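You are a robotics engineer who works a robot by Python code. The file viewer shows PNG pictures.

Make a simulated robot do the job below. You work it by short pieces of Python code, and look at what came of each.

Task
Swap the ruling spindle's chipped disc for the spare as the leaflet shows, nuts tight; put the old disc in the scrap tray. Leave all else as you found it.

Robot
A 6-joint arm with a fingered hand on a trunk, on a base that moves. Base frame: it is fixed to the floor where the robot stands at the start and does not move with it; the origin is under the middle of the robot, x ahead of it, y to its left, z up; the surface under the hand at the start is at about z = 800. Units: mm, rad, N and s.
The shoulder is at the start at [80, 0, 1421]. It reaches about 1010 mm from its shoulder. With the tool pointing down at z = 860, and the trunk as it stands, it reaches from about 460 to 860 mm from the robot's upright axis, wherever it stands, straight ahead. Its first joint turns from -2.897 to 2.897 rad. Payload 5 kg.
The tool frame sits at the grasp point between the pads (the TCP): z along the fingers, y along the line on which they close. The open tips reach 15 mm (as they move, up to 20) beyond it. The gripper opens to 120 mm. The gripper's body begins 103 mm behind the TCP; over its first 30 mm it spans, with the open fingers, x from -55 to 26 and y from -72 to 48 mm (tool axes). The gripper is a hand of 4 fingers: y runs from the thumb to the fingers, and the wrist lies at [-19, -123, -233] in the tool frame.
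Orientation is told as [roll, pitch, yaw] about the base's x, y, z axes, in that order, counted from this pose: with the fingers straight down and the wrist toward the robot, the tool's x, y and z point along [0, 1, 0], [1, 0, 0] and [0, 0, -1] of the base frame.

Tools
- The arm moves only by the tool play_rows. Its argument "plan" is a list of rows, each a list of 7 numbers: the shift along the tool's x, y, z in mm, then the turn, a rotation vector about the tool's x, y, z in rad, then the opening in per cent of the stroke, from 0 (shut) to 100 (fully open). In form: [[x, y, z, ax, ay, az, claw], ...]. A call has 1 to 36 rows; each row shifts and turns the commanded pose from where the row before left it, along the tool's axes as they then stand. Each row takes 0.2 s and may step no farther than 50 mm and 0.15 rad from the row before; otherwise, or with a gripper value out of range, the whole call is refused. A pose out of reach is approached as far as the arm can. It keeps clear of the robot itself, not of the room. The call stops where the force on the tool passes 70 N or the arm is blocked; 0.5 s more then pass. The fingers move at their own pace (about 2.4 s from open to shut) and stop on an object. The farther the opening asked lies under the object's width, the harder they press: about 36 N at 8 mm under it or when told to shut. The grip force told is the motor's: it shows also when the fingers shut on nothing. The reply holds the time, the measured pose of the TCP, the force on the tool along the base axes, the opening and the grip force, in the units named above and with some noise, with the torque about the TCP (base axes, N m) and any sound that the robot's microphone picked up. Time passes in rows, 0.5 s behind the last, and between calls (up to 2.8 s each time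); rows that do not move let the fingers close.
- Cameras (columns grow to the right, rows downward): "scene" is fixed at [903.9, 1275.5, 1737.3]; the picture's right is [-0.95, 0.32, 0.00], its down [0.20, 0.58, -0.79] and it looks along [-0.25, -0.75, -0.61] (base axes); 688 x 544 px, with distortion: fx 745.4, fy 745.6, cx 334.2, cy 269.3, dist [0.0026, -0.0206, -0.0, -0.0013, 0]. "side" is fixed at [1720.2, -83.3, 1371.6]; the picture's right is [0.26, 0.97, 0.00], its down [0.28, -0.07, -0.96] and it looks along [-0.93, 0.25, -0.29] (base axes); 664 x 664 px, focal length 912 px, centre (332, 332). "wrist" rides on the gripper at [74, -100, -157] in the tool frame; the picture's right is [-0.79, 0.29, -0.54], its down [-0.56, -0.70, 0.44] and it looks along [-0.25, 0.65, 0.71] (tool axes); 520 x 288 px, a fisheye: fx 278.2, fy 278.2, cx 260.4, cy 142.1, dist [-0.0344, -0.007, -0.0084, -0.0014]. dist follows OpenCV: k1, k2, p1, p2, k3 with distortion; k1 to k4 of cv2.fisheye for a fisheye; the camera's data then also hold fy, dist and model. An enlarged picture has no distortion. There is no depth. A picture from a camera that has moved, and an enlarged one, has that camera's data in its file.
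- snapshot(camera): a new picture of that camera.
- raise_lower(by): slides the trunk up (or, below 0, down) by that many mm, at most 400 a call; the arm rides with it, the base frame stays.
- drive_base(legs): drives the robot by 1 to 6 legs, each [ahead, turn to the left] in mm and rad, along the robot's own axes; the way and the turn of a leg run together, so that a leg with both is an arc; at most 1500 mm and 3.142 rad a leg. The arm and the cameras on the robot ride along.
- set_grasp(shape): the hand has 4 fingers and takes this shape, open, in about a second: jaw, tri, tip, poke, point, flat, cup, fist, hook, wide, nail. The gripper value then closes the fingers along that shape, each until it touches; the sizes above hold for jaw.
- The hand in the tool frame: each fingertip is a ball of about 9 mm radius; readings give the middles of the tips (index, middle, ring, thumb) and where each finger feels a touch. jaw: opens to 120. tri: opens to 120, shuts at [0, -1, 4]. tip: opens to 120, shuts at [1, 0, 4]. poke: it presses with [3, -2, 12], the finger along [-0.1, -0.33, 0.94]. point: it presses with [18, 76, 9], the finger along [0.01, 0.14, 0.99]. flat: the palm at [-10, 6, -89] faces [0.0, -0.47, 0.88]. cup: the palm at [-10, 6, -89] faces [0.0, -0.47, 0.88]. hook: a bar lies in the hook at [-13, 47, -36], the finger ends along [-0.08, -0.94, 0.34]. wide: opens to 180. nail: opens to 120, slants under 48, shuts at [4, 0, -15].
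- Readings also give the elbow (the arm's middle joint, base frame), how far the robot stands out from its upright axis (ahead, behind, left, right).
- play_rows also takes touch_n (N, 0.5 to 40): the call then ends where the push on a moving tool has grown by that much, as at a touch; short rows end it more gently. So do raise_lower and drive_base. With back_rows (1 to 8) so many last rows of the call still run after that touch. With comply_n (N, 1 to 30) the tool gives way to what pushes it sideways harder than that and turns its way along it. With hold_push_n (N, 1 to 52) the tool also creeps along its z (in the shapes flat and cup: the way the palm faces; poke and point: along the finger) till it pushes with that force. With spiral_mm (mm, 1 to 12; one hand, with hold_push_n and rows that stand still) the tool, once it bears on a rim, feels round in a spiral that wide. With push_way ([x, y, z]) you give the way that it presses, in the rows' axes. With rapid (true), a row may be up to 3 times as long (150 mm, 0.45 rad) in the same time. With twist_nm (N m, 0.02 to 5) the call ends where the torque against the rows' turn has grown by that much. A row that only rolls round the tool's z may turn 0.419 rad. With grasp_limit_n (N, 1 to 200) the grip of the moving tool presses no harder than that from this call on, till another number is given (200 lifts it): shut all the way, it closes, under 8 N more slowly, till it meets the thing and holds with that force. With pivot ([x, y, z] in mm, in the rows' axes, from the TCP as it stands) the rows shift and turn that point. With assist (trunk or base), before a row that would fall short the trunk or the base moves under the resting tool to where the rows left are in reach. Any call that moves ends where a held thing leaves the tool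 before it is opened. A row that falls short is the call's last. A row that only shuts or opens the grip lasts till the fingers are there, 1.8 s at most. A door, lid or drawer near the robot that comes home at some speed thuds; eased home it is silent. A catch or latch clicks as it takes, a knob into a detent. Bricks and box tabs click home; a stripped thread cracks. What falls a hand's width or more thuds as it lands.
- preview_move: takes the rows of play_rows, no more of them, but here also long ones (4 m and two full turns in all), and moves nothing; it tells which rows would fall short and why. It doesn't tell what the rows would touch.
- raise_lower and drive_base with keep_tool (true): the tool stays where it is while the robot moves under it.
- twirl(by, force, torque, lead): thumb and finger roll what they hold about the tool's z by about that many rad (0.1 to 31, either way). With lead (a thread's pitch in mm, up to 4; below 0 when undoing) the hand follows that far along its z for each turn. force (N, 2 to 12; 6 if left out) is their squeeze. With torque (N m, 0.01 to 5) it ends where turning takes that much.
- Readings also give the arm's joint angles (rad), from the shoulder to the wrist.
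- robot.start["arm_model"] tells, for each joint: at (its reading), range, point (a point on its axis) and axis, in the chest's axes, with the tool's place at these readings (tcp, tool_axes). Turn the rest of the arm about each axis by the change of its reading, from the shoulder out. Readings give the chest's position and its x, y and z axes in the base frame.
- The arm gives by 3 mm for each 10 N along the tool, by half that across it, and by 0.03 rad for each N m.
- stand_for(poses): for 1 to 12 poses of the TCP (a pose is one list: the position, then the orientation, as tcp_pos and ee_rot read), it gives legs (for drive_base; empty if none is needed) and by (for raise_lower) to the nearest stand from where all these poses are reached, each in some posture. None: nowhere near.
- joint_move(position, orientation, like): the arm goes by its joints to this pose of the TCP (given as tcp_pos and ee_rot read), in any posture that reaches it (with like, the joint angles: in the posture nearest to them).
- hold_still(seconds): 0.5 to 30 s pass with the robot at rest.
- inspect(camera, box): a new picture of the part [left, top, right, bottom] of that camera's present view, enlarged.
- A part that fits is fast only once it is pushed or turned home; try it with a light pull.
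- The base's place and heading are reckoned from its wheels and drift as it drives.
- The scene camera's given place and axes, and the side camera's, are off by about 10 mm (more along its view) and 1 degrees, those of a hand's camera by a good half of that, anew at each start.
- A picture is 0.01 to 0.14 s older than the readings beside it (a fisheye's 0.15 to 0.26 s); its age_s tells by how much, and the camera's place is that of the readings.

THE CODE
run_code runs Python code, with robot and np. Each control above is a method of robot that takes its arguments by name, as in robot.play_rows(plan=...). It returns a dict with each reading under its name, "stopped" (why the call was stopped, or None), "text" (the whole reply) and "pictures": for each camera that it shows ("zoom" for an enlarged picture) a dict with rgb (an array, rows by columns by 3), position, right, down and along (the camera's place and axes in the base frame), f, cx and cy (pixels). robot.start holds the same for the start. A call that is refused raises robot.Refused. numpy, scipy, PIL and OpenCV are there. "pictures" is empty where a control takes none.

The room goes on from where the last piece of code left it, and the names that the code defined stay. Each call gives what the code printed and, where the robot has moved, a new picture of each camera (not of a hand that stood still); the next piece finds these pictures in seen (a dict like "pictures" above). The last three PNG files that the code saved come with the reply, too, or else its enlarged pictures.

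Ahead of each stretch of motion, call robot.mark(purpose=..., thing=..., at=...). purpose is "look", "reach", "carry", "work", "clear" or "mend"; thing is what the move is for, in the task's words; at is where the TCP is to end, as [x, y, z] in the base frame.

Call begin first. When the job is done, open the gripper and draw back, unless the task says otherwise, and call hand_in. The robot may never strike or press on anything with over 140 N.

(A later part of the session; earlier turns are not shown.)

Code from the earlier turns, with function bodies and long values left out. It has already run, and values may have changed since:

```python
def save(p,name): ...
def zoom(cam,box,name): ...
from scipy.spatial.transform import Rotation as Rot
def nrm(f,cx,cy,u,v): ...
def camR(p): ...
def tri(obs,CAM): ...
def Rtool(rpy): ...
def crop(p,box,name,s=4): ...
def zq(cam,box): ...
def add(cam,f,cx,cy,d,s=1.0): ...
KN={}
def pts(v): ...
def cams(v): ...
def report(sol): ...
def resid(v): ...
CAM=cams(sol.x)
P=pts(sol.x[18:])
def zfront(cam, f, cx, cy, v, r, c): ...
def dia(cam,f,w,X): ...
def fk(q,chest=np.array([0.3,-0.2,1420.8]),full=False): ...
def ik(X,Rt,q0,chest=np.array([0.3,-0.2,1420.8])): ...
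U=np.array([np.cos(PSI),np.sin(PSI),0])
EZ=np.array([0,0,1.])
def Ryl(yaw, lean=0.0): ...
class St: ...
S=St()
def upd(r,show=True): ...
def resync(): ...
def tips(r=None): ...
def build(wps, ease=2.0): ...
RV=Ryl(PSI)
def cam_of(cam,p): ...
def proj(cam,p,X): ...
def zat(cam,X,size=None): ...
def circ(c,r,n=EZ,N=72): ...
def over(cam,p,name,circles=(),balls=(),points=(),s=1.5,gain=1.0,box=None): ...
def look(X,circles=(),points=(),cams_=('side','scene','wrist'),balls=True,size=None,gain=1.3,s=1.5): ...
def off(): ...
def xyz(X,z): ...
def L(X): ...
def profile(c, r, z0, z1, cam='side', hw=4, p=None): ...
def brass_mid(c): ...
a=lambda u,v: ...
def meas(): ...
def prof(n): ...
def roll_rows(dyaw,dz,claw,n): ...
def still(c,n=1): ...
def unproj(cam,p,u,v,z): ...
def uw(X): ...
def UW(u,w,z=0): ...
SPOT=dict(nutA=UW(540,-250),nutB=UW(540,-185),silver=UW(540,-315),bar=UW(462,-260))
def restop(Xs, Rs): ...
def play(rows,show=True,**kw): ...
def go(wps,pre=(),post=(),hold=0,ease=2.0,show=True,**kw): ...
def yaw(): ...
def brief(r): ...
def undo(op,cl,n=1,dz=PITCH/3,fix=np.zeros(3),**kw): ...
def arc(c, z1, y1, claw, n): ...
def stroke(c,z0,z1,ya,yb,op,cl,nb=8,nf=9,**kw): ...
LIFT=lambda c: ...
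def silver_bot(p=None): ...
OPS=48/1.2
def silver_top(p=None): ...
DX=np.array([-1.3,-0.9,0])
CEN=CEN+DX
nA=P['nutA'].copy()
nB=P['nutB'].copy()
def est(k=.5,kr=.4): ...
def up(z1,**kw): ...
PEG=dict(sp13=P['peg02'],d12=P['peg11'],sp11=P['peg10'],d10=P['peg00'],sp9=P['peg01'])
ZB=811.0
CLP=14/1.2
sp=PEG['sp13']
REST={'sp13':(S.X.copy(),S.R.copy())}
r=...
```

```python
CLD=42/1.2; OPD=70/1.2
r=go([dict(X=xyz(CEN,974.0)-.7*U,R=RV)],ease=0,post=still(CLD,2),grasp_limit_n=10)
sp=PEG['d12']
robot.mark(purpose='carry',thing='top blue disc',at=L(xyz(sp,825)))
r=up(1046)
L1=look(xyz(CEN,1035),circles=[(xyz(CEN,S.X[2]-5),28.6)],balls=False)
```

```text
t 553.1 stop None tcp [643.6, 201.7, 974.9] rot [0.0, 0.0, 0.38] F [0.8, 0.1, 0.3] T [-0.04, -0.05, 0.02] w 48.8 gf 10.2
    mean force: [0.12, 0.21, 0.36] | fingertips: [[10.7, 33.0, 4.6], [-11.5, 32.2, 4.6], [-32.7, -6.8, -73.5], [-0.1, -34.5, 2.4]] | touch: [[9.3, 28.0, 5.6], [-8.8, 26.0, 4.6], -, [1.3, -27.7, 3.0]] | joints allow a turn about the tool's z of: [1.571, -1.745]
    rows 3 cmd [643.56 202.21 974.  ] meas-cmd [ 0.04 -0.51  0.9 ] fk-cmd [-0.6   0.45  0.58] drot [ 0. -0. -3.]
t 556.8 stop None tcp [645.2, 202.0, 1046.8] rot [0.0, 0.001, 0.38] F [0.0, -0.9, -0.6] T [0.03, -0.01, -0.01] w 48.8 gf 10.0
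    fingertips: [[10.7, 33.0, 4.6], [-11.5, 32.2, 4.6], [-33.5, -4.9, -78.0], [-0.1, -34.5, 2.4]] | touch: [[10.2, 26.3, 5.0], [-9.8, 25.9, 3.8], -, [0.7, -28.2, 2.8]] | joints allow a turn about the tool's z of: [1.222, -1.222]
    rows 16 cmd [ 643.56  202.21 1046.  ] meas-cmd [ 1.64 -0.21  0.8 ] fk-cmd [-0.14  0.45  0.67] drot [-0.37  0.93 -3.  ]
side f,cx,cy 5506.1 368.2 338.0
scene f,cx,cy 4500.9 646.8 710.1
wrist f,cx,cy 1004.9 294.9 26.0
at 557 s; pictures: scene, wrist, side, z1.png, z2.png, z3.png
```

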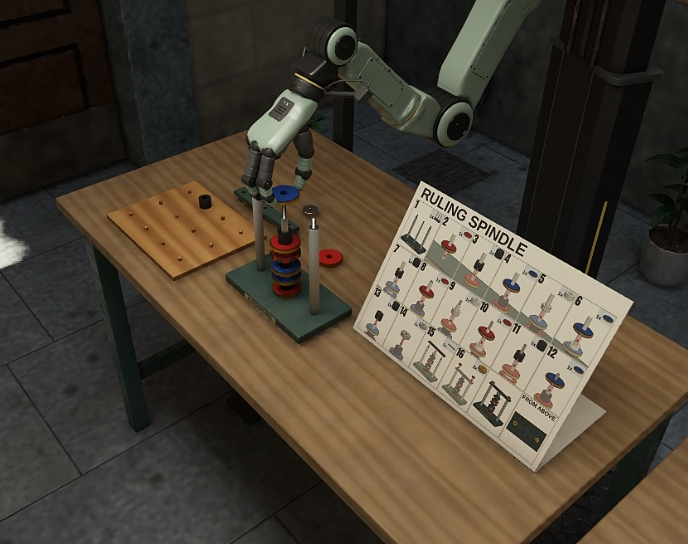

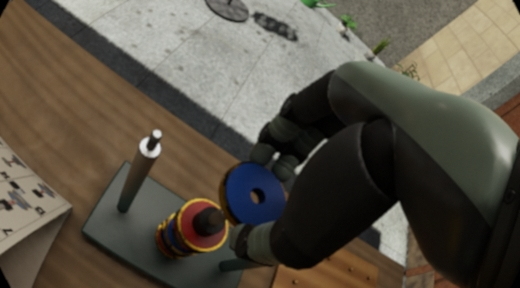

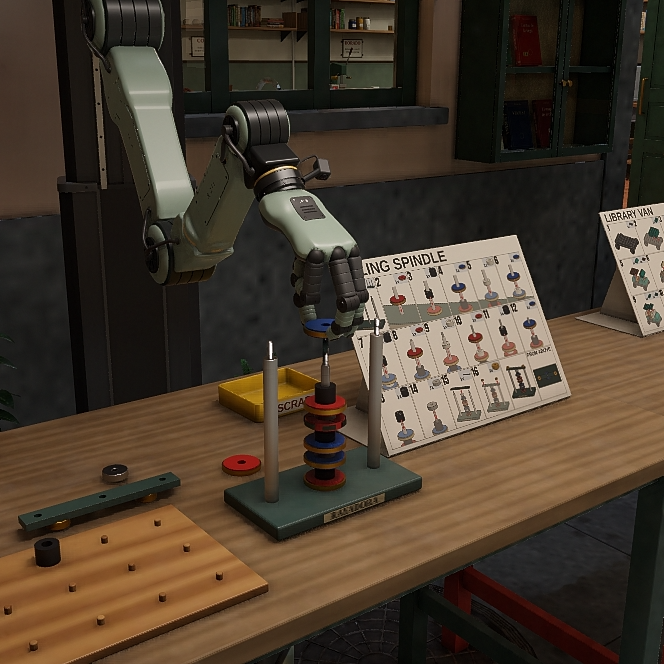

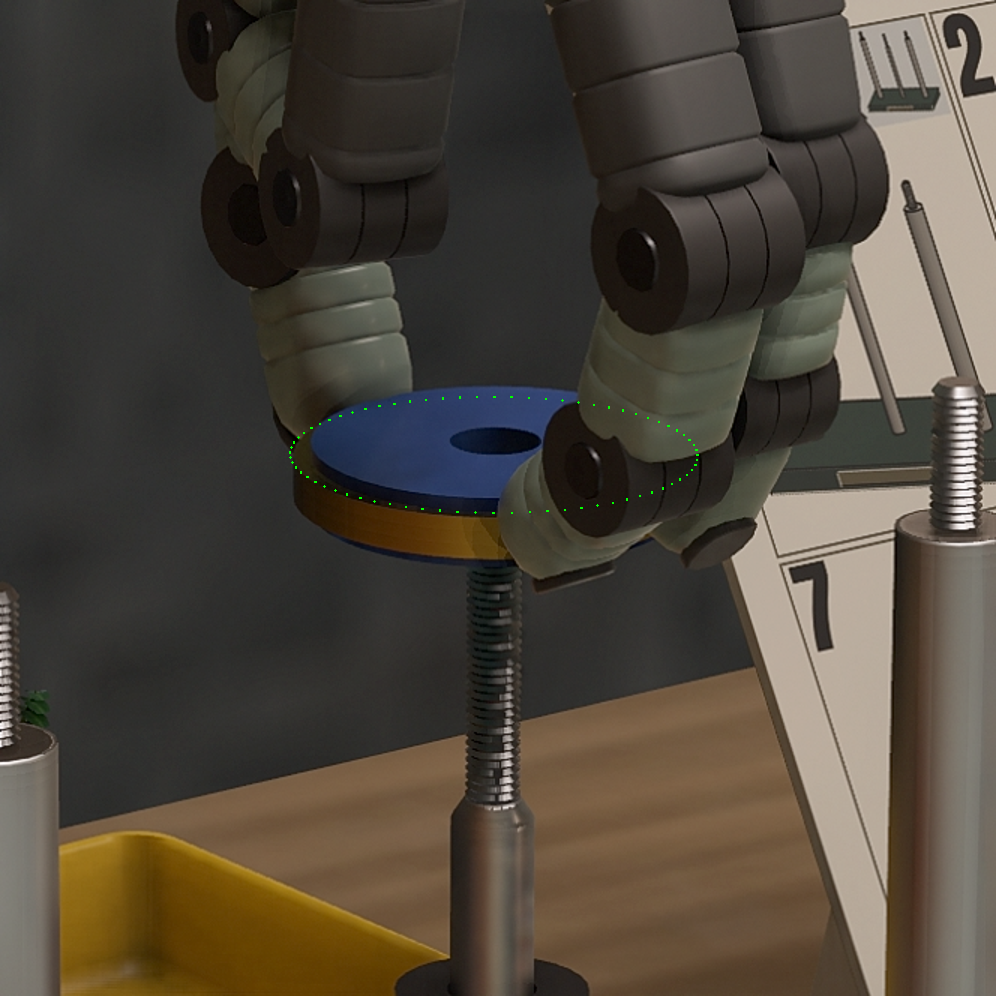

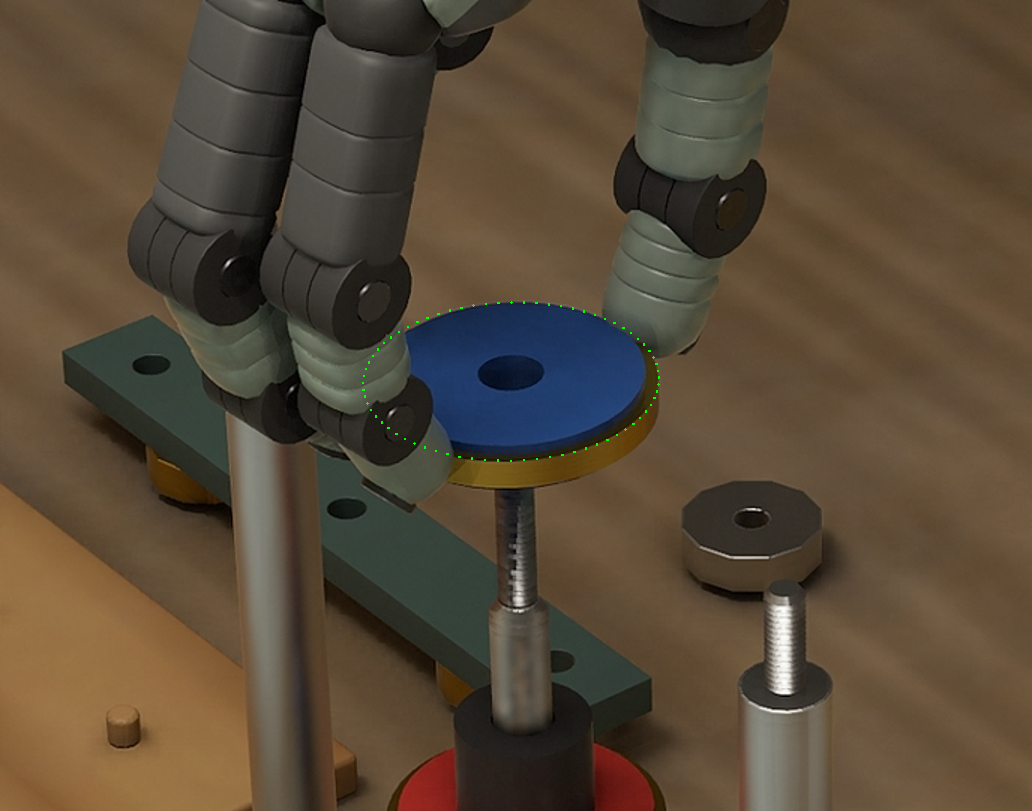

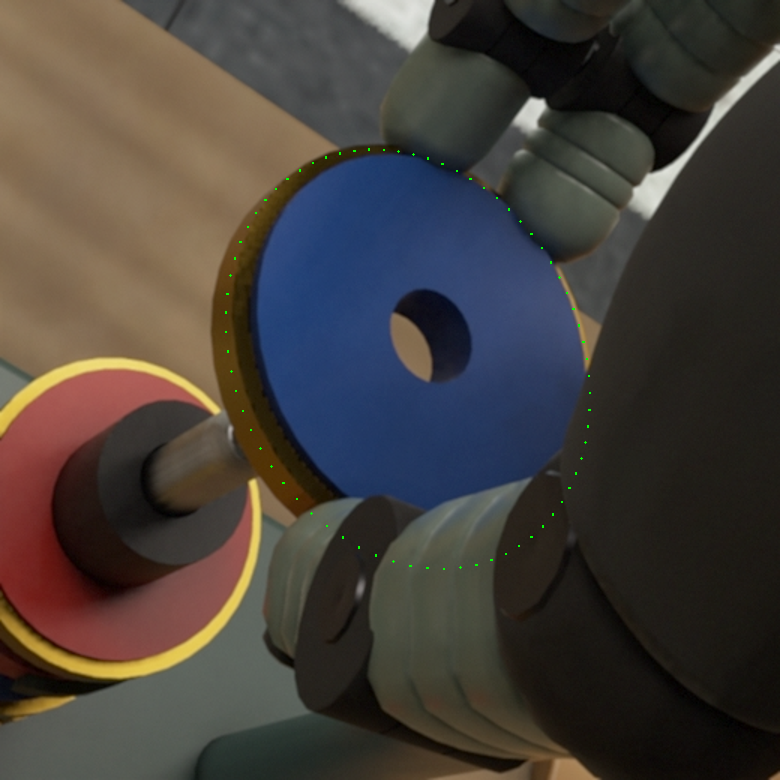

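```python
est()
tg=sp-.6*U
r=go([dict(X=xyz(CEN,1066),b=10,v=14),dict(X=UW(690,-260,1066),b=70),dict(X=xyz(tg,895),b=50),dict(X=xyz(tg,836),v=22)]); est()
p=zat('side',xyz(sp,825)); over('side',p,'z1.png',[(xyz(sp,S.X[2]-3.3),6.4)],gain=1.3,s=1)
r=go([dict(X=xyz(tg,820),v=4)],ease=0,touch_n=2)
REST['d12']=(S.X.copy(),S.R.copy())
if r['stopped'] and S.X[2]<827.5:
    robot.mark(purpose='clear',thing='top blue disc',at=L(xyz(sp,870)))
    r=play(still(68/1.2),show=False)
    robot.mark(purpose='reach',thing='second black spacer',at=L(xyz(CEN,958)))
    r=go([dict(X=xyz(S.X,885),b=30,v=25),dict(X=UW(700,-280,1080),b=90,w=50),dict(X=xyz(CEN,1078),b=30,w=42),dict(X=xyz(CEN-1.3*U,958),v=20)]); est()
    p=zat('scene',xyz(CEN,985)); over('scene',p,'z2.png',[(xyz(CEN,961.1),14)],tips()[[0,1,3]],gain=1.3)
    p=zat('side',xyz(sp,820)); over('side',p,'z3.png',[(xyz(sp,820.6),6.4)],gain=1.3,s=1)
```

```text
t 560.7 stop None tcp [782.9, -59.5, 836.2] rot [-0.002, -0.002, 0.383] F [0.6, 0.4, -0.4] T [-0.02, 0.01, -0.02] w 48.8 gf 9.8
    fingertips: [[10.7, 33.0, 4.6], [-11.5, 32.2, 4.6], [-33.5, -4.9, -78.0], [-0.1, -34.5, 2.4]] | touch: [[10.3, 26.6, 5.1], [-9.2, 25.4, 4.2], -, [2.4, -27.4, 2.5]] | joints allow a turn about the tool's z of: [1.745, -0.349]
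    rows 18 cmd [781.15 -59.81 836.  ] meas-cmd [1.75 0.31 0.2 ] fk-cmd [1.68 0.38 0.53] drot [-0.96 -2.97  1.2 ]
t 562.2 stop stopped in row 5: the force on the tool changed by as much as was asked; the commanded pose now lies on the row's line, as far along as the tool got tcp [781.9, -60.7, 826.4] rot [-0.002, -0.002, 0.383] F [0.3, -0.4, 0.1] T [0.0, 0.04, -0.02] w 48.3 gf 9.7
    fingertips: [[10.7, 33.0, 4.6], [-11.5, 32.2, 4.6], [-33.5, -4.9, -78.0], [-0.1, -34.5, 2.4]] | touch: [[10.0, 26.7, 4.8], [-9.0, 26.5, 4.7], -, [1.5, -28.4, 3.3]] | joints allow a turn about the tool's z of: [1.571, -0.349] | stopped in row 5: the force on the tool changed by as much as was asked; the commanded pose now lies on the row's line, as far along as the tool got
    rows 5 cmd [781.51 -59.74 826.72] meas-cmd [ 0.39 -0.96 -0.32] fk-cmd [0.18 0.04 0.3 ] drot [-0.58 -1.78  0.72]
t 568.3 stop None tcp [643.3, 201.9, 957.9] rot [-0.002, -0.002, 0.383] F [0.0, -0.2, -0.4] T [-0.02, 0.0, -0.03] w 42.8 gf 0.0
    fingertips: [[10.6, 29.8, 4.8], [-10.6, 30.3, 5.2], [-33.2, -8.0, -66.5], [0.1, -31.3, 2.8]] | joints allow a turn about the tool's z of: [1.571, -1.745]
    rows 22 cmd [643.   201.98 958.  ] meas-cmd [ 0.3  -0.08 -0.1 ] fk-cmd [-1.66 -0.83 -0.09] drot [-0.58 -1.78  0.72]
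at 568 s; pictures: scene, wrist, side, z1.png, z2.png, z3.png
```

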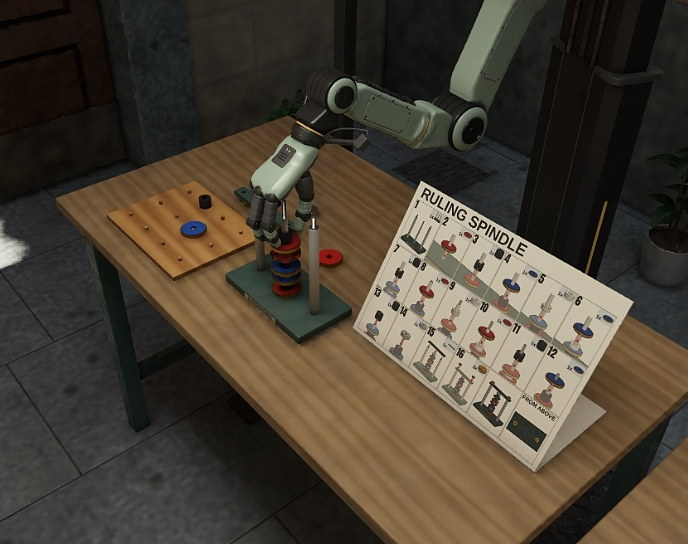

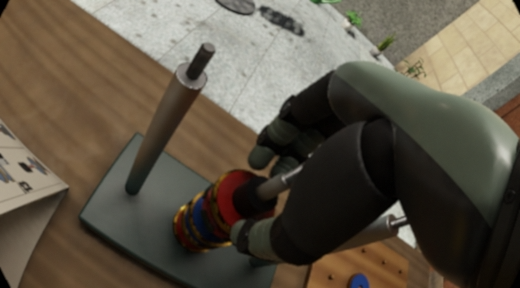

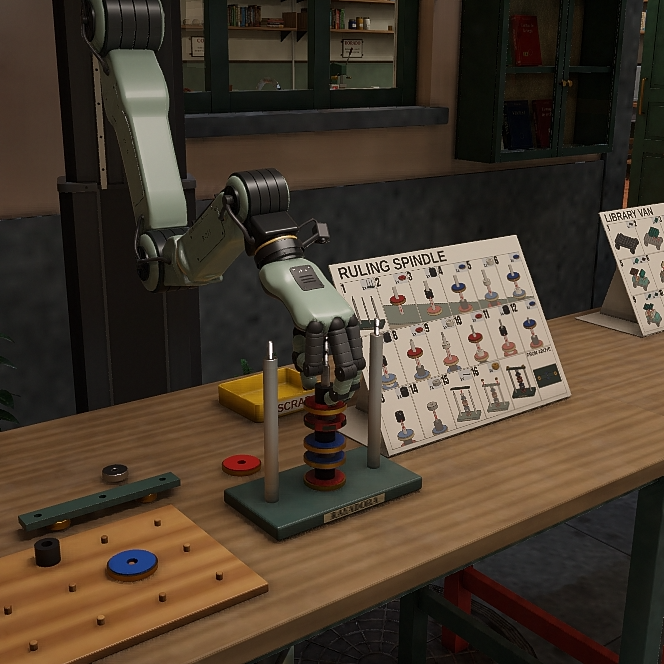

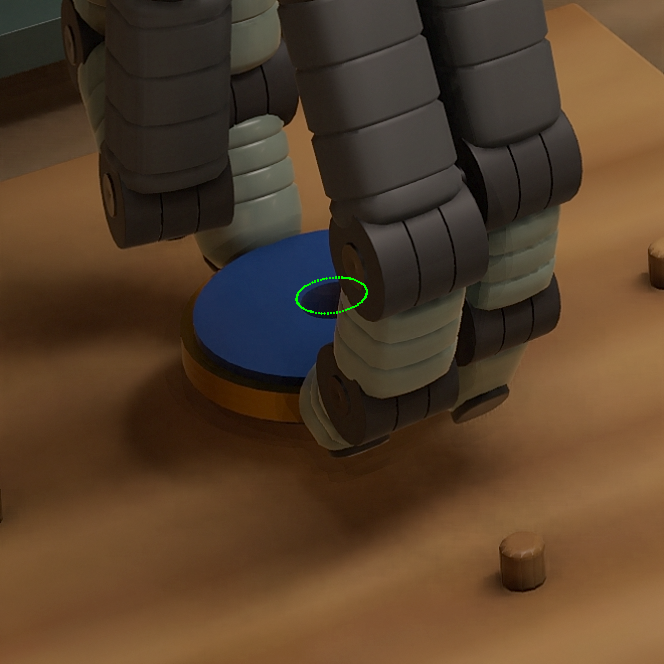

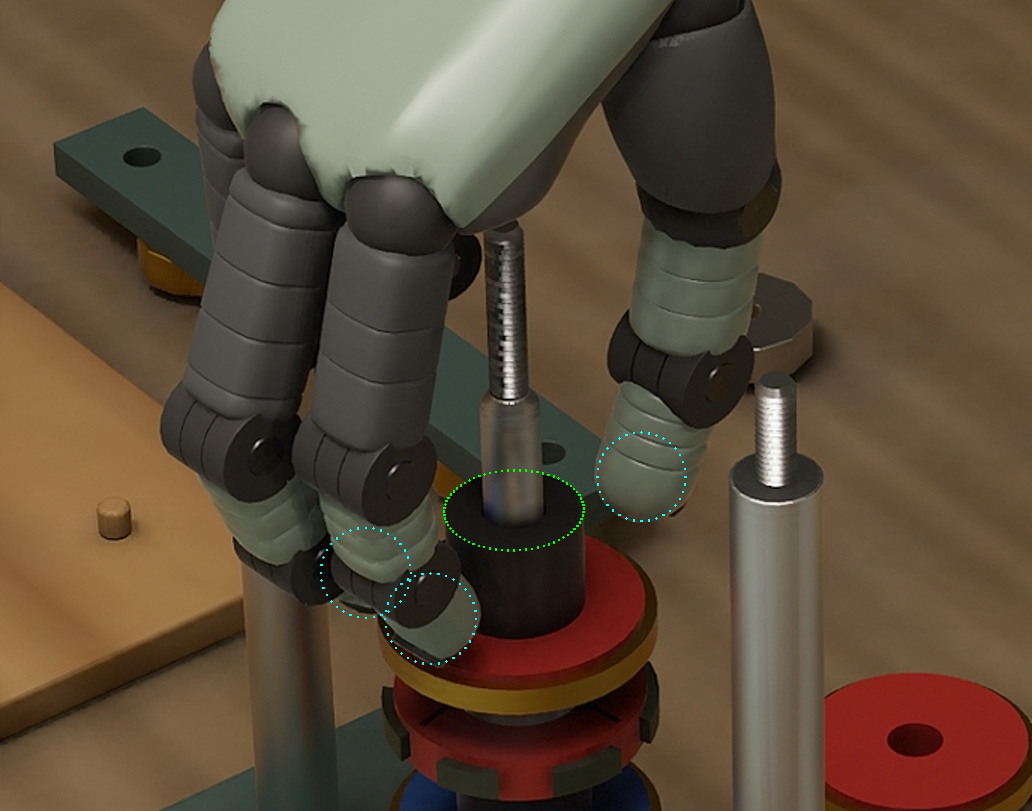

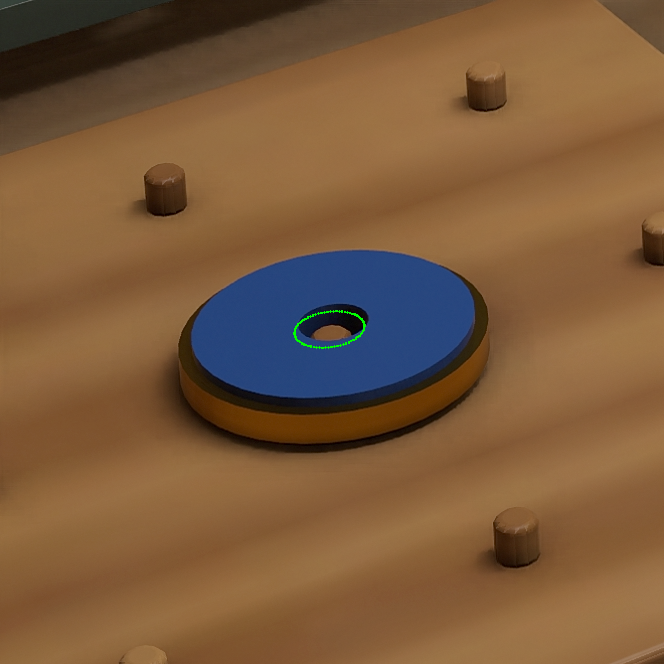

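```python
ZB=812.0
r=go([dict(X=xyz(CEN-1.3*U,958),R=RV)],ease=0,post=still(CLP,2),grasp_limit_n=10)
sp=PEG['sp11']; tg=sp-1.3*U
robot.mark(purpose='carry',thing='second black spacer',at=L(xyz(sp,831)))
r=up(1051)
if not r['stopped']:
    est()
    r=go([dict(X=xyz(CEN,1068),b=10,v=14),dict(X=UW(700,-250,1068),b=50),dict(X=xyz(tg,900),b=50),dict(X=xyz(tg,842),v=22)]); est()
    p=zat('scene',xyz(sp,830)); over('scene',p,'z1.png',[(xyz(sp,S.X[2]+3.1),6.4)],gain=1.3,s=1)
    r=go([dict(X=xyz(tg,826),v=4)],ease=0,touch_n=2)
    REST['sp11']=(S.X.copy(),S.R.copy())
    p=zat('scene',xyz(sp,830)); over('scene',p,'z2.png',[(xyz(sp,834),6.4)],gain=1.3,s=1)
```

```text
t 570.0 stop None tcp [643.4, 202.0, 958.3] rot [-0.002, -0.002, 0.383] F [0.7, 0.7, 1.0] T [-0.01, 0.01, 0.01] w 22.7 gf 6.8
    mean force: [-0.05, 0.25, 0.33] | fingertips: [[10.5, 19.7, 5.5], [-11.4, 19.3, 3.8], [-33.0, -6.7, -75.1], [0.0, -19.9, 2.4]] | touch: [[6.9, 13.0, 5.8], [-6.8, 13.2, 4.0], -, [1.1, -12.6, 3.3]] | joints allow a turn about the tool's z of: [1.571, -1.745]
    rows 3 cmd [643.   201.98 958.  ] meas-cmd [0.4  0.02 0.3 ] fk-cmd [-1.66 -0.73 -0.09] drot [-1.11 -2.6  -0.  ]
t 574.7 stop None tcp [644.1, 202.6, 1052.5] rot [-0.002, -0.002, 0.383] F [-0.3, -0.2, -0.1] T [0.0, -0.01, 0.01] w 20.6 gf 7.3
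    fingertips: [[10.5, 19.7, 5.5], [-11.7, 19.1, 3.9], [-33.2, -5.1, -78.5], [0.0, -19.9, 2.4]] | touch: [[6.6, 12.4, 4.9], [-7.4, 12.6, 3.0], -, [-0.1, -12.7, 3.7]] | joints allow a turn about the tool's z of: [1.222, -1.222]
    rows 21 cmd [ 643.    201.98 1051.  ] meas-cmd [1.1  0.62 1.5 ] fk-cmd [-0.36  0.84  0.89] drot [-1.11 -2.6  -0.  ]
t 578.5 stop None tcp [754.7, 5.0, 841.2] rot [0.004, 0.002, 0.386] F [0.6, -0.6, 0.5] T [0.01, 0.0, 0.01] w 19.8 gf 7.3
    fingertips: [[12.1, 17.8, 5.0], [-12.7, 17.5, 4.7], [-33.2, -5.1, -78.5], [0.0, -19.9, 2.4]] | touch: [[7.4, 12.2, 5.2], [-7.9, 11.8, 3.2], -, [-0.6, -11.7, 3.4]] | joints allow a turn about the tool's z of: [1.92, -0.873]
    rows 17 cmd [754.38   4.76 842.  ] meas-cmd [ 0.32  0.24 -0.8 ] fk-cmd [-0.46  0.2  -0.49] drot [3.4 4.4 3. ]
t 579.8 stop stopped in row 4: the force on the tool changed by as much as was asked; the commanded pose now lies on the row's line, as far along as the tool got tcp [754.2, 5.6, 831.4] rot [0.002, 0.0, 0.386] F [0.9, -0.4, 1.0] T [-0.02, 0.03, -0.01] w 20.2 gf 7.3
    fingertips: [[12.1, 18.1, 3.8], [-12.7, 17.5, 4.7], [-33.2, -5.1, -78.5], [0.0, -19.9, 2.4]] | touch: [[6.8, 11.4, 4.3], [-8.0, 11.8, 4.2], -, [0.6, -12.1, 3.0]] | joints allow a turn about the tool's z of: [1.92, -0.698] | stopped in row 4: the force on the tool changed by as much as was asked; the commanded pose now lies on the row's line, as far along as the tool got
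    rows 4 cmd [754.36   4.8  831.68] meas-cmd [-0.16  0.8  -0.28] fk-cmd [-0.65  0.67  0.35] drot [0.94 0.03 1.8 ]
at 580 s; pictures: scene, wrist, side, z1.png, z2.png
```

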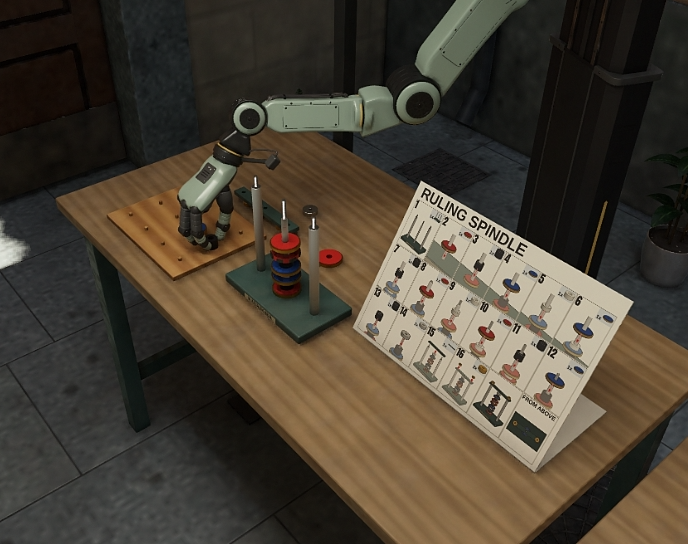

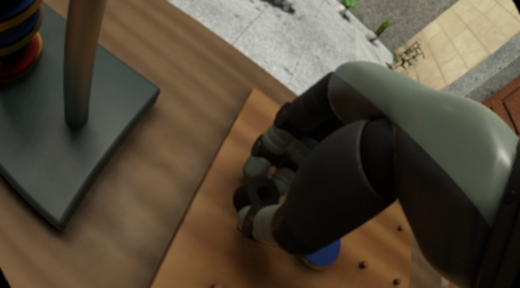

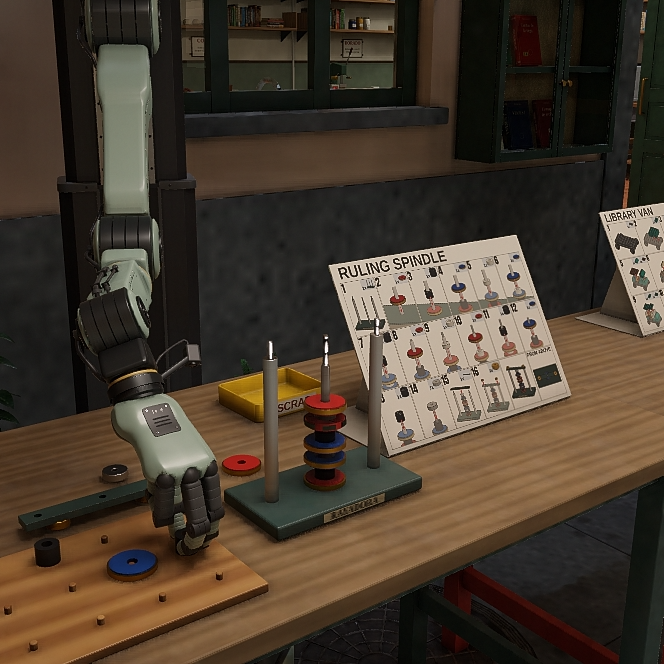

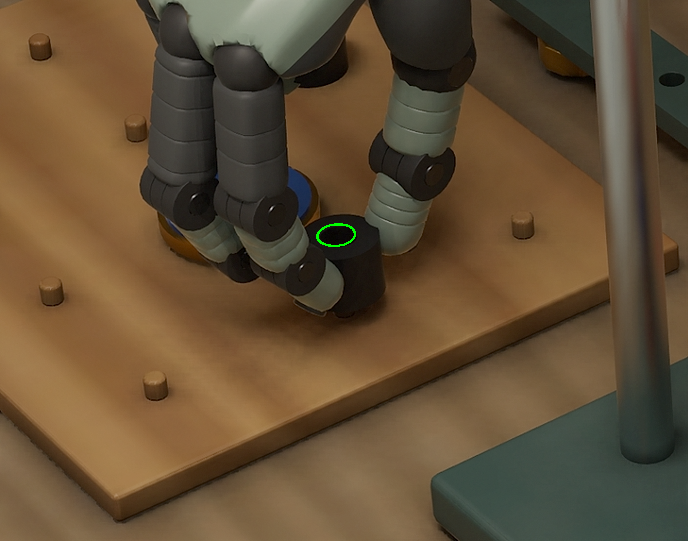

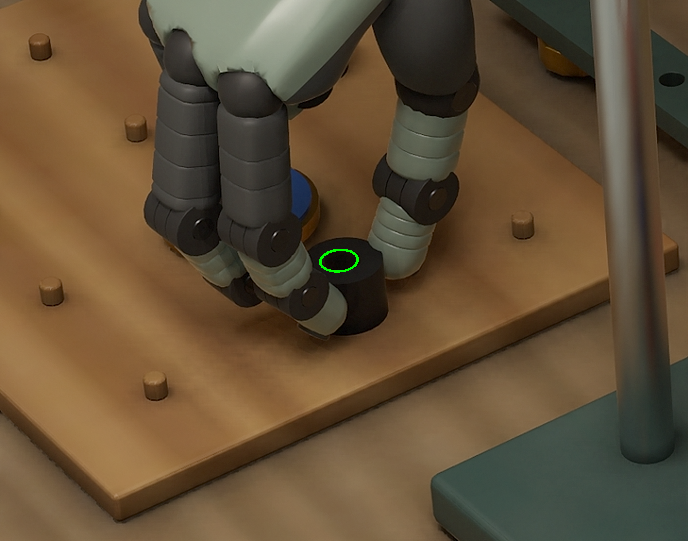

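```python
pt=zoom('side',[205,335,345,475],'z1.png')
def zedge(p,cam,ub,vb,ut,vt):
    B=unproj(cam,p,ub,vb,800.5); zs=np.linspace(800,860,601); uv=proj(cam,p,np.c_[np.tile(B[:2],(601,1)),zs]); return B,zs[np.argmin(abs(uv[:,1]-vt))]
def segd(a,b,c,d):
    t=np.linspace(0,1,25)[:,None]; A=a+t*(b-a); e=d-c; s=np.clip((A-c)@e/max(e@e,1e-9),0,1)[:,None]
    return np.linalg.norm(A-(c+s*e),axis=1).min()
def handcaps(w):
    h=w/2
    iT=(0,h+9,5); iD=(4,h+19,-12); iP=(11,h*.75+33,-39); iM=(16,36,-84)
    tT=(0,-h-11,3); tI=(2,-h-19,-20); tM=(3,-h*.6-35,-60); tC=(5,-45,-115)
    C=[('idx',iT,iD,9),('idx',iD,iP,10),('idx',iP,iM,12),('mid',(-12,40,-86),(-14,36,-35),12),('mid',(-14,36,-35),(-12,0,-42),11),('mid',(-12,0,-42),(-12,-4,-58),10),
       ('ring',(-38,33,-90),(-36,26,-41),12),('ring',(-36,26,-41),(-34,-7,-51),11),('thumb',tT,tI,11.5),('thumb',tI,tM,14),('thumb',tM,tC,21),
       ('palm',(13,28,-97),(2,-55,-160),17),('palm',(-43,26,-100),(-35,-55,-160),18),('palm',(-14,30,-98),(-17,-55,-160),18),('wrist',(-19,-70,-165),(-19,-123,-233),44),('cam',(74,-100,-157),(74,-105,-170),24)]
    return [(n,np.array(a,float),np.array(b,float),r) for n,a,b,r in C]
LF=dict(TL=np.array([413.4,268.3,1065]),TR=np.array([254,658,1065.]),BL=np.array([550.7,325.6,806]))
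def obst():
    O=[('postA',xyz(nA,822),xyz(nA,1010),9),('studA',xyz(nA,1010),xyz(nA,1034),4),('postB',xyz(nB,822),xyz(nB,1010),9),('studB',xyz(nB,1010),xyz(nB,1034),4),('shaft',xyz(CEN,930),xyz(CEN,985),6),('thread',xyz(CEN,985),xyz(CEN,1026),4),
       ('leaf',LF['TL'],LF['TR'],3),('leaf',LF['TL'],LF['BL'],3),('leaf',LF['TL'],xyz(LF['TL'],800),3)]
    return O
def clear(X,R,w,qs=None,skip=()):
    q,e=ik(X,R,qs if qs is not None else np.array([-.4,.2,0,1.75,-.4,-1.3,1.2])); _,_,pp=fk(q,full=True)
    C=[(n,X+R@a,X+R@b,r) for n,a,b,r in handcaps(w)]+[('forearm',pp[5],pp[4],55),('forearm',pp[4],pp[3],55),('upper',pp[3],pp[1],62)]
    D={}
    for n,a,b,r in C:
        for m,c,d,s in obst():
            if m in skip: continue
            D[(n,m)]=min(D.get((n,m),1e9),segd(a,b,c,d)-r-s)
        if n in('ring','mid','palm','forearm','cam','upper','wrist'): D[(n,'table')]=min(D.get((n,'table'),1e9),min(a[2],b[2])-r-800.5)
    return round(e,1),[(k,round(float(v),1)) for k,v in sorted(D.items(),key=lambda kv:kv[1])[:5]],q
BALL=np.array([0,0,4.2])
for yw in (-.45,-.6,-.75):
    for ln in (.38,.45,.52):
        R=Ryl(yw,ln); X=xyz(CEN,914)-R@BALL
        print(yw,ln,*clear(X,R,68)[:2])
```

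```text
z1.png (664, 664, 3) {'position': array([1720.2,  -83.3, 1371.6]), 'right': array([0.26, 0.97, 0.  ]), 'down': array([ 0.28, -0.07, -0.96]), 'along': array([-0.93,  0.25, -0.29]), 'f': 4326.3, 'cx': 602.3, 'cy': -14.2, 'age_s': 0.036}
-0.45 0.38 0.0 [(('mid', 'postA'), 5.1), (('palm', 'postA'), 6.4), (('mid', 'shaft'), 11.3), (('ring', 'postA'), 11.5), (('palm', 'studA'), 12.0)]
-0.45 0.45 0.0 [(('mid', 'postA'), 2.9), (('palm', 'postA'), 5.9), (('palm', 'studA'), 12.4), (('ring', 'postA'), 12.8), (('mid', 'shaft'), 13.9)]
-0.45 0.52 0.0 [(('mid', 'postA'), 1.9), (('palm', 'postA'), 6.4), (('ring', 'postA'), 13.7), (('palm', 'studA'), 14.3), (('mid', 'shaft'), 16.3)]
-0.6 0.38 0.0 [(('mid', 'postA'), 9.8), (('mid', 'shaft'), 11.3), (('palm', 'thread'), 13.1), (('palm', 'postA'), 13.9), (('mid', 'studA'), 19.0)]
-0.6 0.45 0.0 [(('mid', 'postA'), 9.8), (('mid', 'shaft'), 13.9), (('palm', 'postA'), 14.9), (('idx', 'postA'), 17.5), (('palm', 'thread'), 20.0)]
-0.6 0.52 0.0 [(('mid', 'postA'), 10.6), (('idx', 'postA'), 14.1), (('mid', 'shaft'), 16.3), (('palm', 'postA'), 16.7), (('palm', 'studA'), 22.5)]
-0.75 0.38 0.0 [(('mid', 'shaft'), 11.3), (('palm', 'thread'), 13.1), (('idx', 'postA'), 14.4), (('mid', 'postA'), 16.9), (('palm', 'postA'), 22.2)]
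-0.75 0.45 0.0 [(('idx', 'postA'), 11.8), (('mid', 'shaft'), 13.9), (('mid', 'postA'), 17.9), (('palm', 'thread'), 20.0), (('palm', 'postA'), 23.1)]
-0.75 0.52 0.0 [(('idx', 'postA'), 9.3), (('mid', 'shaft'), 16.3), (('mid', 'postA'), 18.6), (('palm', 'postA'), 23.0), (('palm', 'thread'), 26.4)]
at 580 s; pictures: z1.png
```

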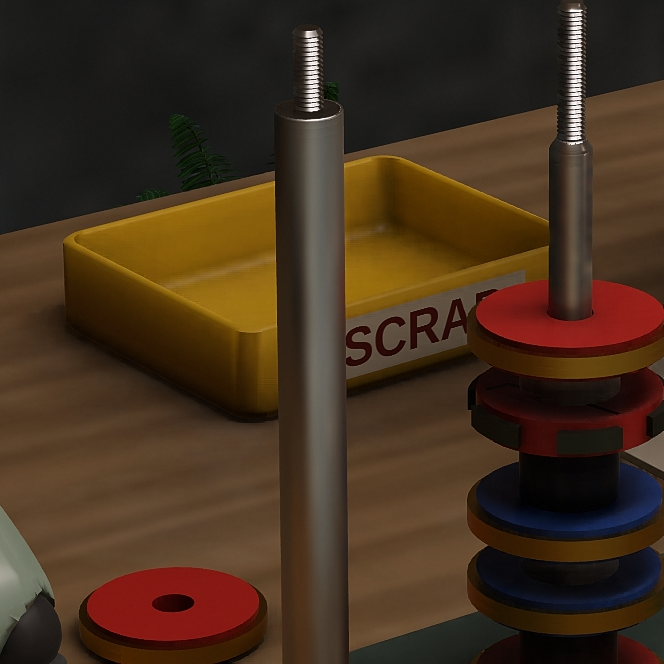

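```python
B,zt=zedge(pt,'side',248,422,245,335); print(B,zt,uw(B))
for n,(u,v) in dict(FL=(243,340),BLc=(55,237),BRc=(385,150),R1=(549,221),F1=(549,246)).items():
    X=unproj('side',pt,u,v,zt); print(n,X,uw(X))
YL,LN=-.72,.42; RL=Ryl(YL,LN)
def TL_(c,z,R=None):
    R=RL if R is None else R
    return xyz(c,z)-R@BALL
for n,X,w in [('d10',TL_(CEN,938),68),('sp9',TL_(CEN,926),40),('chip',TL_(CEN,914),68),('top',TL_(CEN,1070),68),('peg00',TL_(P['peg00'],822.5),68),('peg01',TL_(P['peg01'],823),40),('spare',TL_(P['spare'],811),68),('spareup',TL_(P['spare'],1000),68)]:
    print(n,*clear(X,RL,w))
```

```text
[371.29 162.43 800.5 ] 832.2 [405.09  11.91]
FL [375.5  160.44 832.2 ] [408.25   8.49]
BLc [260.53 113.84 832.2 ] [284.2    8.23]
BRc [196.11 249.27 832.2 ] [275.06 157.92]
R1 [287.5  289.92 832.2 ] [375.01 161.47]
F1 [312.72 283.34 832.2 ] [395.95 145.95]
d10 0.0 [(('mid', 'shaft'), 12.8), (('idx', 'postA'), 14.3), (('mid', 'postA'), 16.0), (('mid', 'thread'), 16.3), (('palm', 'thread'), 20.1)] [-0.46  0.21  0.    1.83 -0.45 -1.42  1.25]
sp9 0.0 [(('mid', 'shaft'), 12.8), (('thumb', 'shaft'), 13.6), (('idx', 'shaft'), 14.4), (('mid', 'postA'), 16.0), (('palm', 'thread'), 17.4)] [-0.46  0.2   0.    1.8  -0.46 -1.39  1.27]
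chip 0.0 [(('mid', 'shaft'), 12.8), (('idx', 'postA'), 14.3), (('mid', 'postA'), 16.0), (('palm', 'thread'), 17.1), (('palm', 'postA'), 21.6)] [-0.46  0.19  0.    1.78 -0.46 -1.36  1.28]
top 0.0 [(('thumb', 'studB'), 46.4), (('idx', 'thread'), 48.0), (('thumb', 'thread'), 48.2), (('idx', 'studA'), 48.7), (('thumb', 'postB'), 58.2)] [-0.46  0.37  0.    2.02 -0.46 -1.75  1.09]
peg00 0.0 [(('ring', 'table'), 36.6), (('mid', 'table'), 40.1), (('cam', 'postA'), 68.7), (('cam', 'studA'), 74.2), (('palm', 'table'), 81.6)] [ 0.06  0.14  0.    1.56 -0.13 -0.96  0.83]
peg01 0.0 [(('ring', 'table'), 37.1), (('mid', 'table'), 40.6), (('palm', 'table'), 82.1), (('cam', 'postA'), 115.8), (('cam', 'studA'), 121.1)] [ 0.2   0.23  0.    1.45 -0.02 -0.93  0.67]
spare 0.0 [(('ring', 'table'), 25.1), (('mid', 'table'), 28.6), (('palm', 'table'), 70.1), (('cam', 'leaf'), 71.6), (('idx', 'postA'), 101.9)] [-0.36 -0.2   0.    1.9  -0.44 -1.08  1.3 ]
spareup 0.0 [(('idx', 'postA'), 102.1), (('idx', 'studA'), 106.9), (('cam', 'leaf'), 123.9), (('thumb', 'leaf'), 127.8), (('mid', 'postA'), 131.8)] [-0.36 -0.05  0.    2.34 -0.38 -1.63  1.06]
at 580 s; pictures: none, as the robot has not moved
```

```python
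TRAY=UW(348,72)
print(TRAY)
def preview_to(wps):
    rows,Xk,Rk=build(wps); 
    if len(rows)>36:
        idx=np.unique(np.r_[np.arange(1,len(rows),2),len(rows)-1]); X,R=S.X,S.R; rr=[]
        for i in idx:
            rr.append([*map(float,R.T@(Xk[i]-X)),*map(float,Rot.from_matrix(R.T@Rk[i]).as_rotvec()),rows[i][6]]); X,R=Xk[i],Rk[i]
        rows=rr
    return robot.preview_move(plan=rows)['text']
for yw in (-.72,-.3,.1,.4,.8,1.2,1.6):
    R=Ryl(yw,LN); X=TL_(TRAY,818,R)
    e,d,q=clear(X,R,68,qs=np.array([-.4,-.4,0,2,0,-1,0])); pp=fk(q,full=True)[2]
    print(yw,e,q,'elbow',pp[3],'wrist',pp[5],d[:3])
    print('    ',preview_to([dict(X=xyz(S.X,1000)),dict(X=[480,80,1000],R=R),dict(X=X+EZ*80),dict(X=X)]).split('\n')[0:2])
```

```text
[295.88 196.83   0.  ]
-0.72 0.0 [-1.33 -0.46  0.    2.11 -0.75 -1.62  2.14] elbow [  45.52 -140.   1038.22] wrist [ 128.    191.77 1026.73] [(('ring', 'table'), 32.1), (('mid', 'table'), 35.6), (('palm', 'table'), 77.1)]
     ["would fall short: row 17, 18, 19, 20, 21, 22, 23, 24, 25 (row 17: the arm would meet the robot's body; short by 21.0 mm and 0.0 rad; another posture of the arm reaches the last pose; with assist the robot looks for a place from which the rows are in reach)", 'fingertips at the last pose, as now bent (base frame): [[316.0, 192.0, 824.0], [302.0, 176.0, 814.0], [250.0, 151.0, 881.0], [280.0, 209.0, 820.0]]']
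-0.3 0.0 [-1.09 -0.61  0.    2.18 -0.63 -1.13  1.68] elbow [ -12.09 -177.94 1064.43] wrist [ 144.64  123.74 1026.71] [(('ring', 'table'), 32.1), (('mid', 'table'), 35.6), (('palm', 'table'), 77.1)]
     ["would fall short: row 16, 17, 18, 19, 20, 21, 22, 23, 24 (row 16: the arm would meet the robot's body; short by 31.0 mm and 0.0 rad; another posture of the arm reaches the last pose; with assist the robot looks for a place from which the rows are in reach)", 'fingertips at the last pose, as now bent (base frame): [[316.0, 201.0, 824.0], [310.0, 180.0, 814.0], [272.0, 136.0, 880.0], [277.0, 201.0, 820.0]]']
0.1 0.0 [-0.59 -0.64  0.    2.19  0.   -0.8   0.64] elbow [ -95.92 -119.29 1071.62] wrist [ 185.     70.62 1026.68] [(('ring', 'table'), 32.1), (('mid', 'table'), 35.6), (('palm', 'table'), 77.1)]
     ["would fall short: row 17, 18, 19, 20, 21, 22, 23, 24 (row 17: the arm would meet the robot's body; short by 23.0 mm and 0.0 rad; no clear posture reaches the last pose from here; it does with the base 100.0 mm ahead and 0.0 to the left; it does with the tool turned by [0.017, -0.244, -0.105] rad about the base axes; with assist the robot looks for a place from which the rows are in reach)", 'fingertips at the last pose, as now bent (base frame): [[312.0, 209.0, 824.0], [315.0, 187.0, 814.0], [297.0, 132.0, 880.0], [276.0, 194.0, 820.0]]']
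0.4 0.0 [-0.29 -0.57  0.    2.16  0.48 -0.99 -0.11] elbow [ -99.3   -53.62 1057.4 ] wrist [ 227.22   43.51 1026.68] [(('ring', 'table'), 32.1), (('mid', 'table'), 35.6), (('idx', 'leaf'), 67.3)]
     ["would fall short: row 18, 19, 20, 21, 22, 23, 24 (row 18: the arm would meet the robot's body; short by 15.0 mm and 0.0 rad; no clear posture reaches the last pose from here; it does with the base -100.0 mm ahead and 0.0 to the left and the trunk moved by -150.0; it does with the tool turned by [-0.192, 0.436, 0.209] rad about the base axes; with assist the robot looks for a place from which the rows are in reach)", 'fingertips at the last pose, as now bent (base frame): [[308.0, 213.0, 824.0], [317.0, 193.0, 814.0], [316.0, 136.0, 880.0], [278.0, 188.0, 820.0]]']
0.8 0.0 [-0.14 -0.41  0.    2.08  0.7  -1.37 -0.56] elbow [ -46.5   -17.58 1032.49] wrist [ 292.33   28.89 1026.69] [(('ring', 'table'), 32.1), (('mid', 'table'), 35.6), (('idx', 'leaf'), 64.4)]
     ["would fall short: row 20, 21, 22, 23, 24 (row 20: the arm would meet the robot's body; short by 13.0 mm and 0.0 rad; no clear posture reaches the last pose from here; it does with the base -100.0 mm ahead and 0.0 to the left; it does with the tool turned by [-0.175, 0.175, 0.105] rad about the base axes; with assist the robot looks for a place from which the rows are in reach)", 'fingertips at the last pose, as now bent (base frame): [[300.0, 216.0, 824.0], [316.0, 201.0, 814.0], [338.0, 148.0, 880.0], [282.0, 181.0, 820.0]]']
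1.2 0.0 [-0.15 -0.24  0.    1.96  0.76 -1.66 -0.82] elbow [  19.76   -9.1  1016.56] wrist [ 358.01   40.77 1026.7 ] [(('ring', 'table'), 32.1), (('mid', 'table'), 35.6), (('ring', 'leaf'), 61.9)]
     ['would fall short: row 12, 13, 14 (row 12: joint 5 at its end (1 is at the shoulder); short by 12.0 mm and 0.035 rad; another posture of the arm reaches the last pose; with assist the robot looks for a place from which the rows are in reach)', 'fingertips at the last pose, as now bent (base frame): [[292.0, 217.0, 824.0], [313.0, 209.0, 814.0], [353.0, 169.0, 880.0], [289.0, 177.0, 820.0]]']
1.6 0.0 [-0.23 -0.09  0.    1.82  0.76 -1.89 -1.04] elbow [  80.99    0.   1011.97] wrist [ 413.87   77.29 1026.7 ] [(('ring', 'table'), 32.1), (('palm', 'leaf'), 35.5), (('mid', 'table'), 35.6)]
     ['would fall short: row 12, 13, 14, 15, 16 (row 12: joint 5 at its end (1 is at the shoulder); short by 10.0 mm and 0.052 rad; another posture of the arm reaches the last pose; with assist the robot looks for a place from which the rows are in reach)', 'fingertips at the last pose, as now bent (base frame): [[284.0, 214.0, 824.0], [306.0, 214.0, 814.0], [359.0, 193.0, 880.0], [297.0, 176.0, 820.0]]']
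at 580 s; pictures: scene, wrist, side
```

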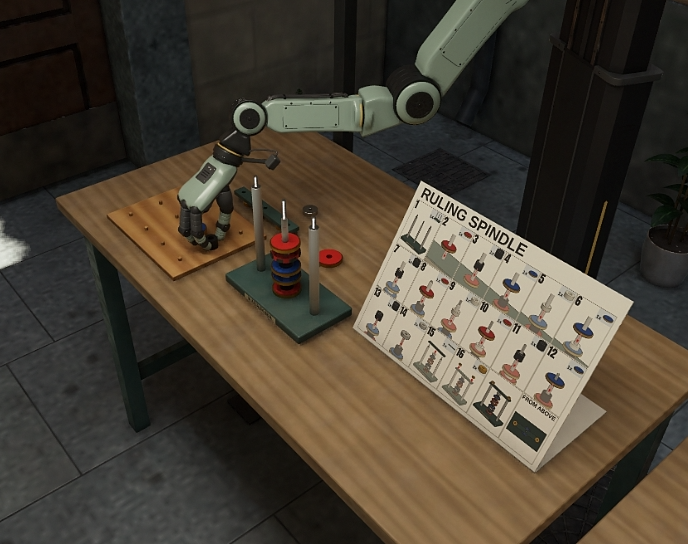

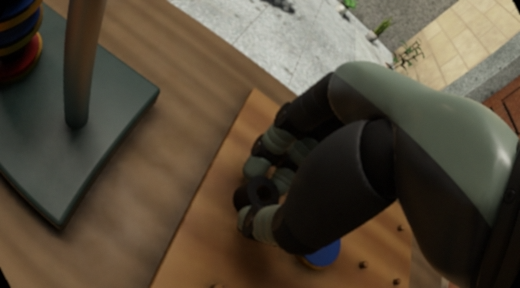

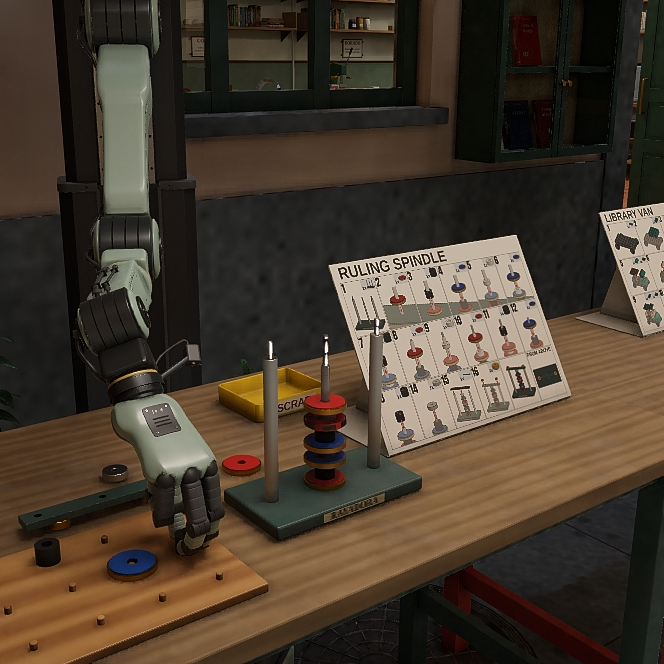

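```python
robot.mark(purpose='clear',thing='second black spacer',at=L(xyz(sp,870)))
r=play(still(40/1.2),show=False)
robot.mark(purpose='reach',thing='upper red disc',at=L(TL_(CEN,939)))
wps=[dict(X=xyz(S.X,900),b=30,v=25),dict(X=UW(710,-270,1085),R=Ryl(.1,.15),b=80),dict(X=TL_(CEN,1075),R=RL)]
rows,Xk,Rk=build(wps); print(min(clear(x,rr,45)[1][0][1] for x,rr in zip(Xk[3:],Rk[3:])))
r=go(wps); est()
r=upd(robot.set_grasp(shape='tip')); S.open=100; est()
r=go([dict(X=TL_(CEN,1045),w=70,b=5),dict(X=TL_(CEN,975),v=20)]); est()
L1=look(xyz(CEN,985),circles=[(xyz(CEN,939.2),26.3)],size=160)
```

```text
32.3
t 585.4 stop None tcp [643.5, 200.6, 1079.9] rot [0.421, -0.001, -0.719] F [-0.6, -0.8, 0.4] T [0.01, 0.0, -0.01] w 39.8 gf 0.1
    fingertips: [[12.6, 27.4, 5.1], [-12.0, 28.7, 3.6], [-33.3, -8.1, -66.0], [-1.1, -30.1, 2.8]] | joints allow a turn about the tool's z of: [0.349, -2.793]
    rows 17 cmd [ 643.08  201.18 1078.83] meas-cmd [ 0.42 -0.58  1.07] fk-cmd [-1.24  1.1   0.86] drot [ 0.09 -1.41  1.  ]
t 586.3 stop None tcp [643.9, 201.1, 1079.7] rot [0.421, -0.001, -0.717] F [0.0, -0.2, 0.0] T [-0.04, -0.03, 0.01] w 115.5 gf 0.0
    fingertips: [[1.3, 68.0, 3.4], [-11.9, -4.3, -52.0], [-33.3, -8.1, -66.0], [-0.3, -68.3, 3.5]]
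t 589.0 stop None tcp [643.2, 200.4, 979.2] rot [0.421, -0.001, -0.717] F [-0.7, 0.3, -0.8] T [0.01, 0.03, -0.01] w 69.8 gf 0.2
    fingertips: [[0.6, 44.0, 4.2], [-11.8, -3.5, -55.7], [-33.0, -7.8, -65.2], [-0.4, -44.4, 3.7]] | joints allow a turn about the tool's z of: [0.873, -3.142]
    rows 11 cmd [643.08 201.18 978.83] meas-cmd [ 0.12 -0.78  0.37] fk-cmd [-0.65  0.76  0.45] drot [ 0.03 -0.51  1.56]
side f,cx,cy 3785.5 361.1 182.6
scene f,cx,cy 3206.9 555.5 484.8
wrist f,cx,cy 799.1 257.7 90.2
at 589 s; pictures: scene, wrist, side, z1.png, z2.png, z3.png
```

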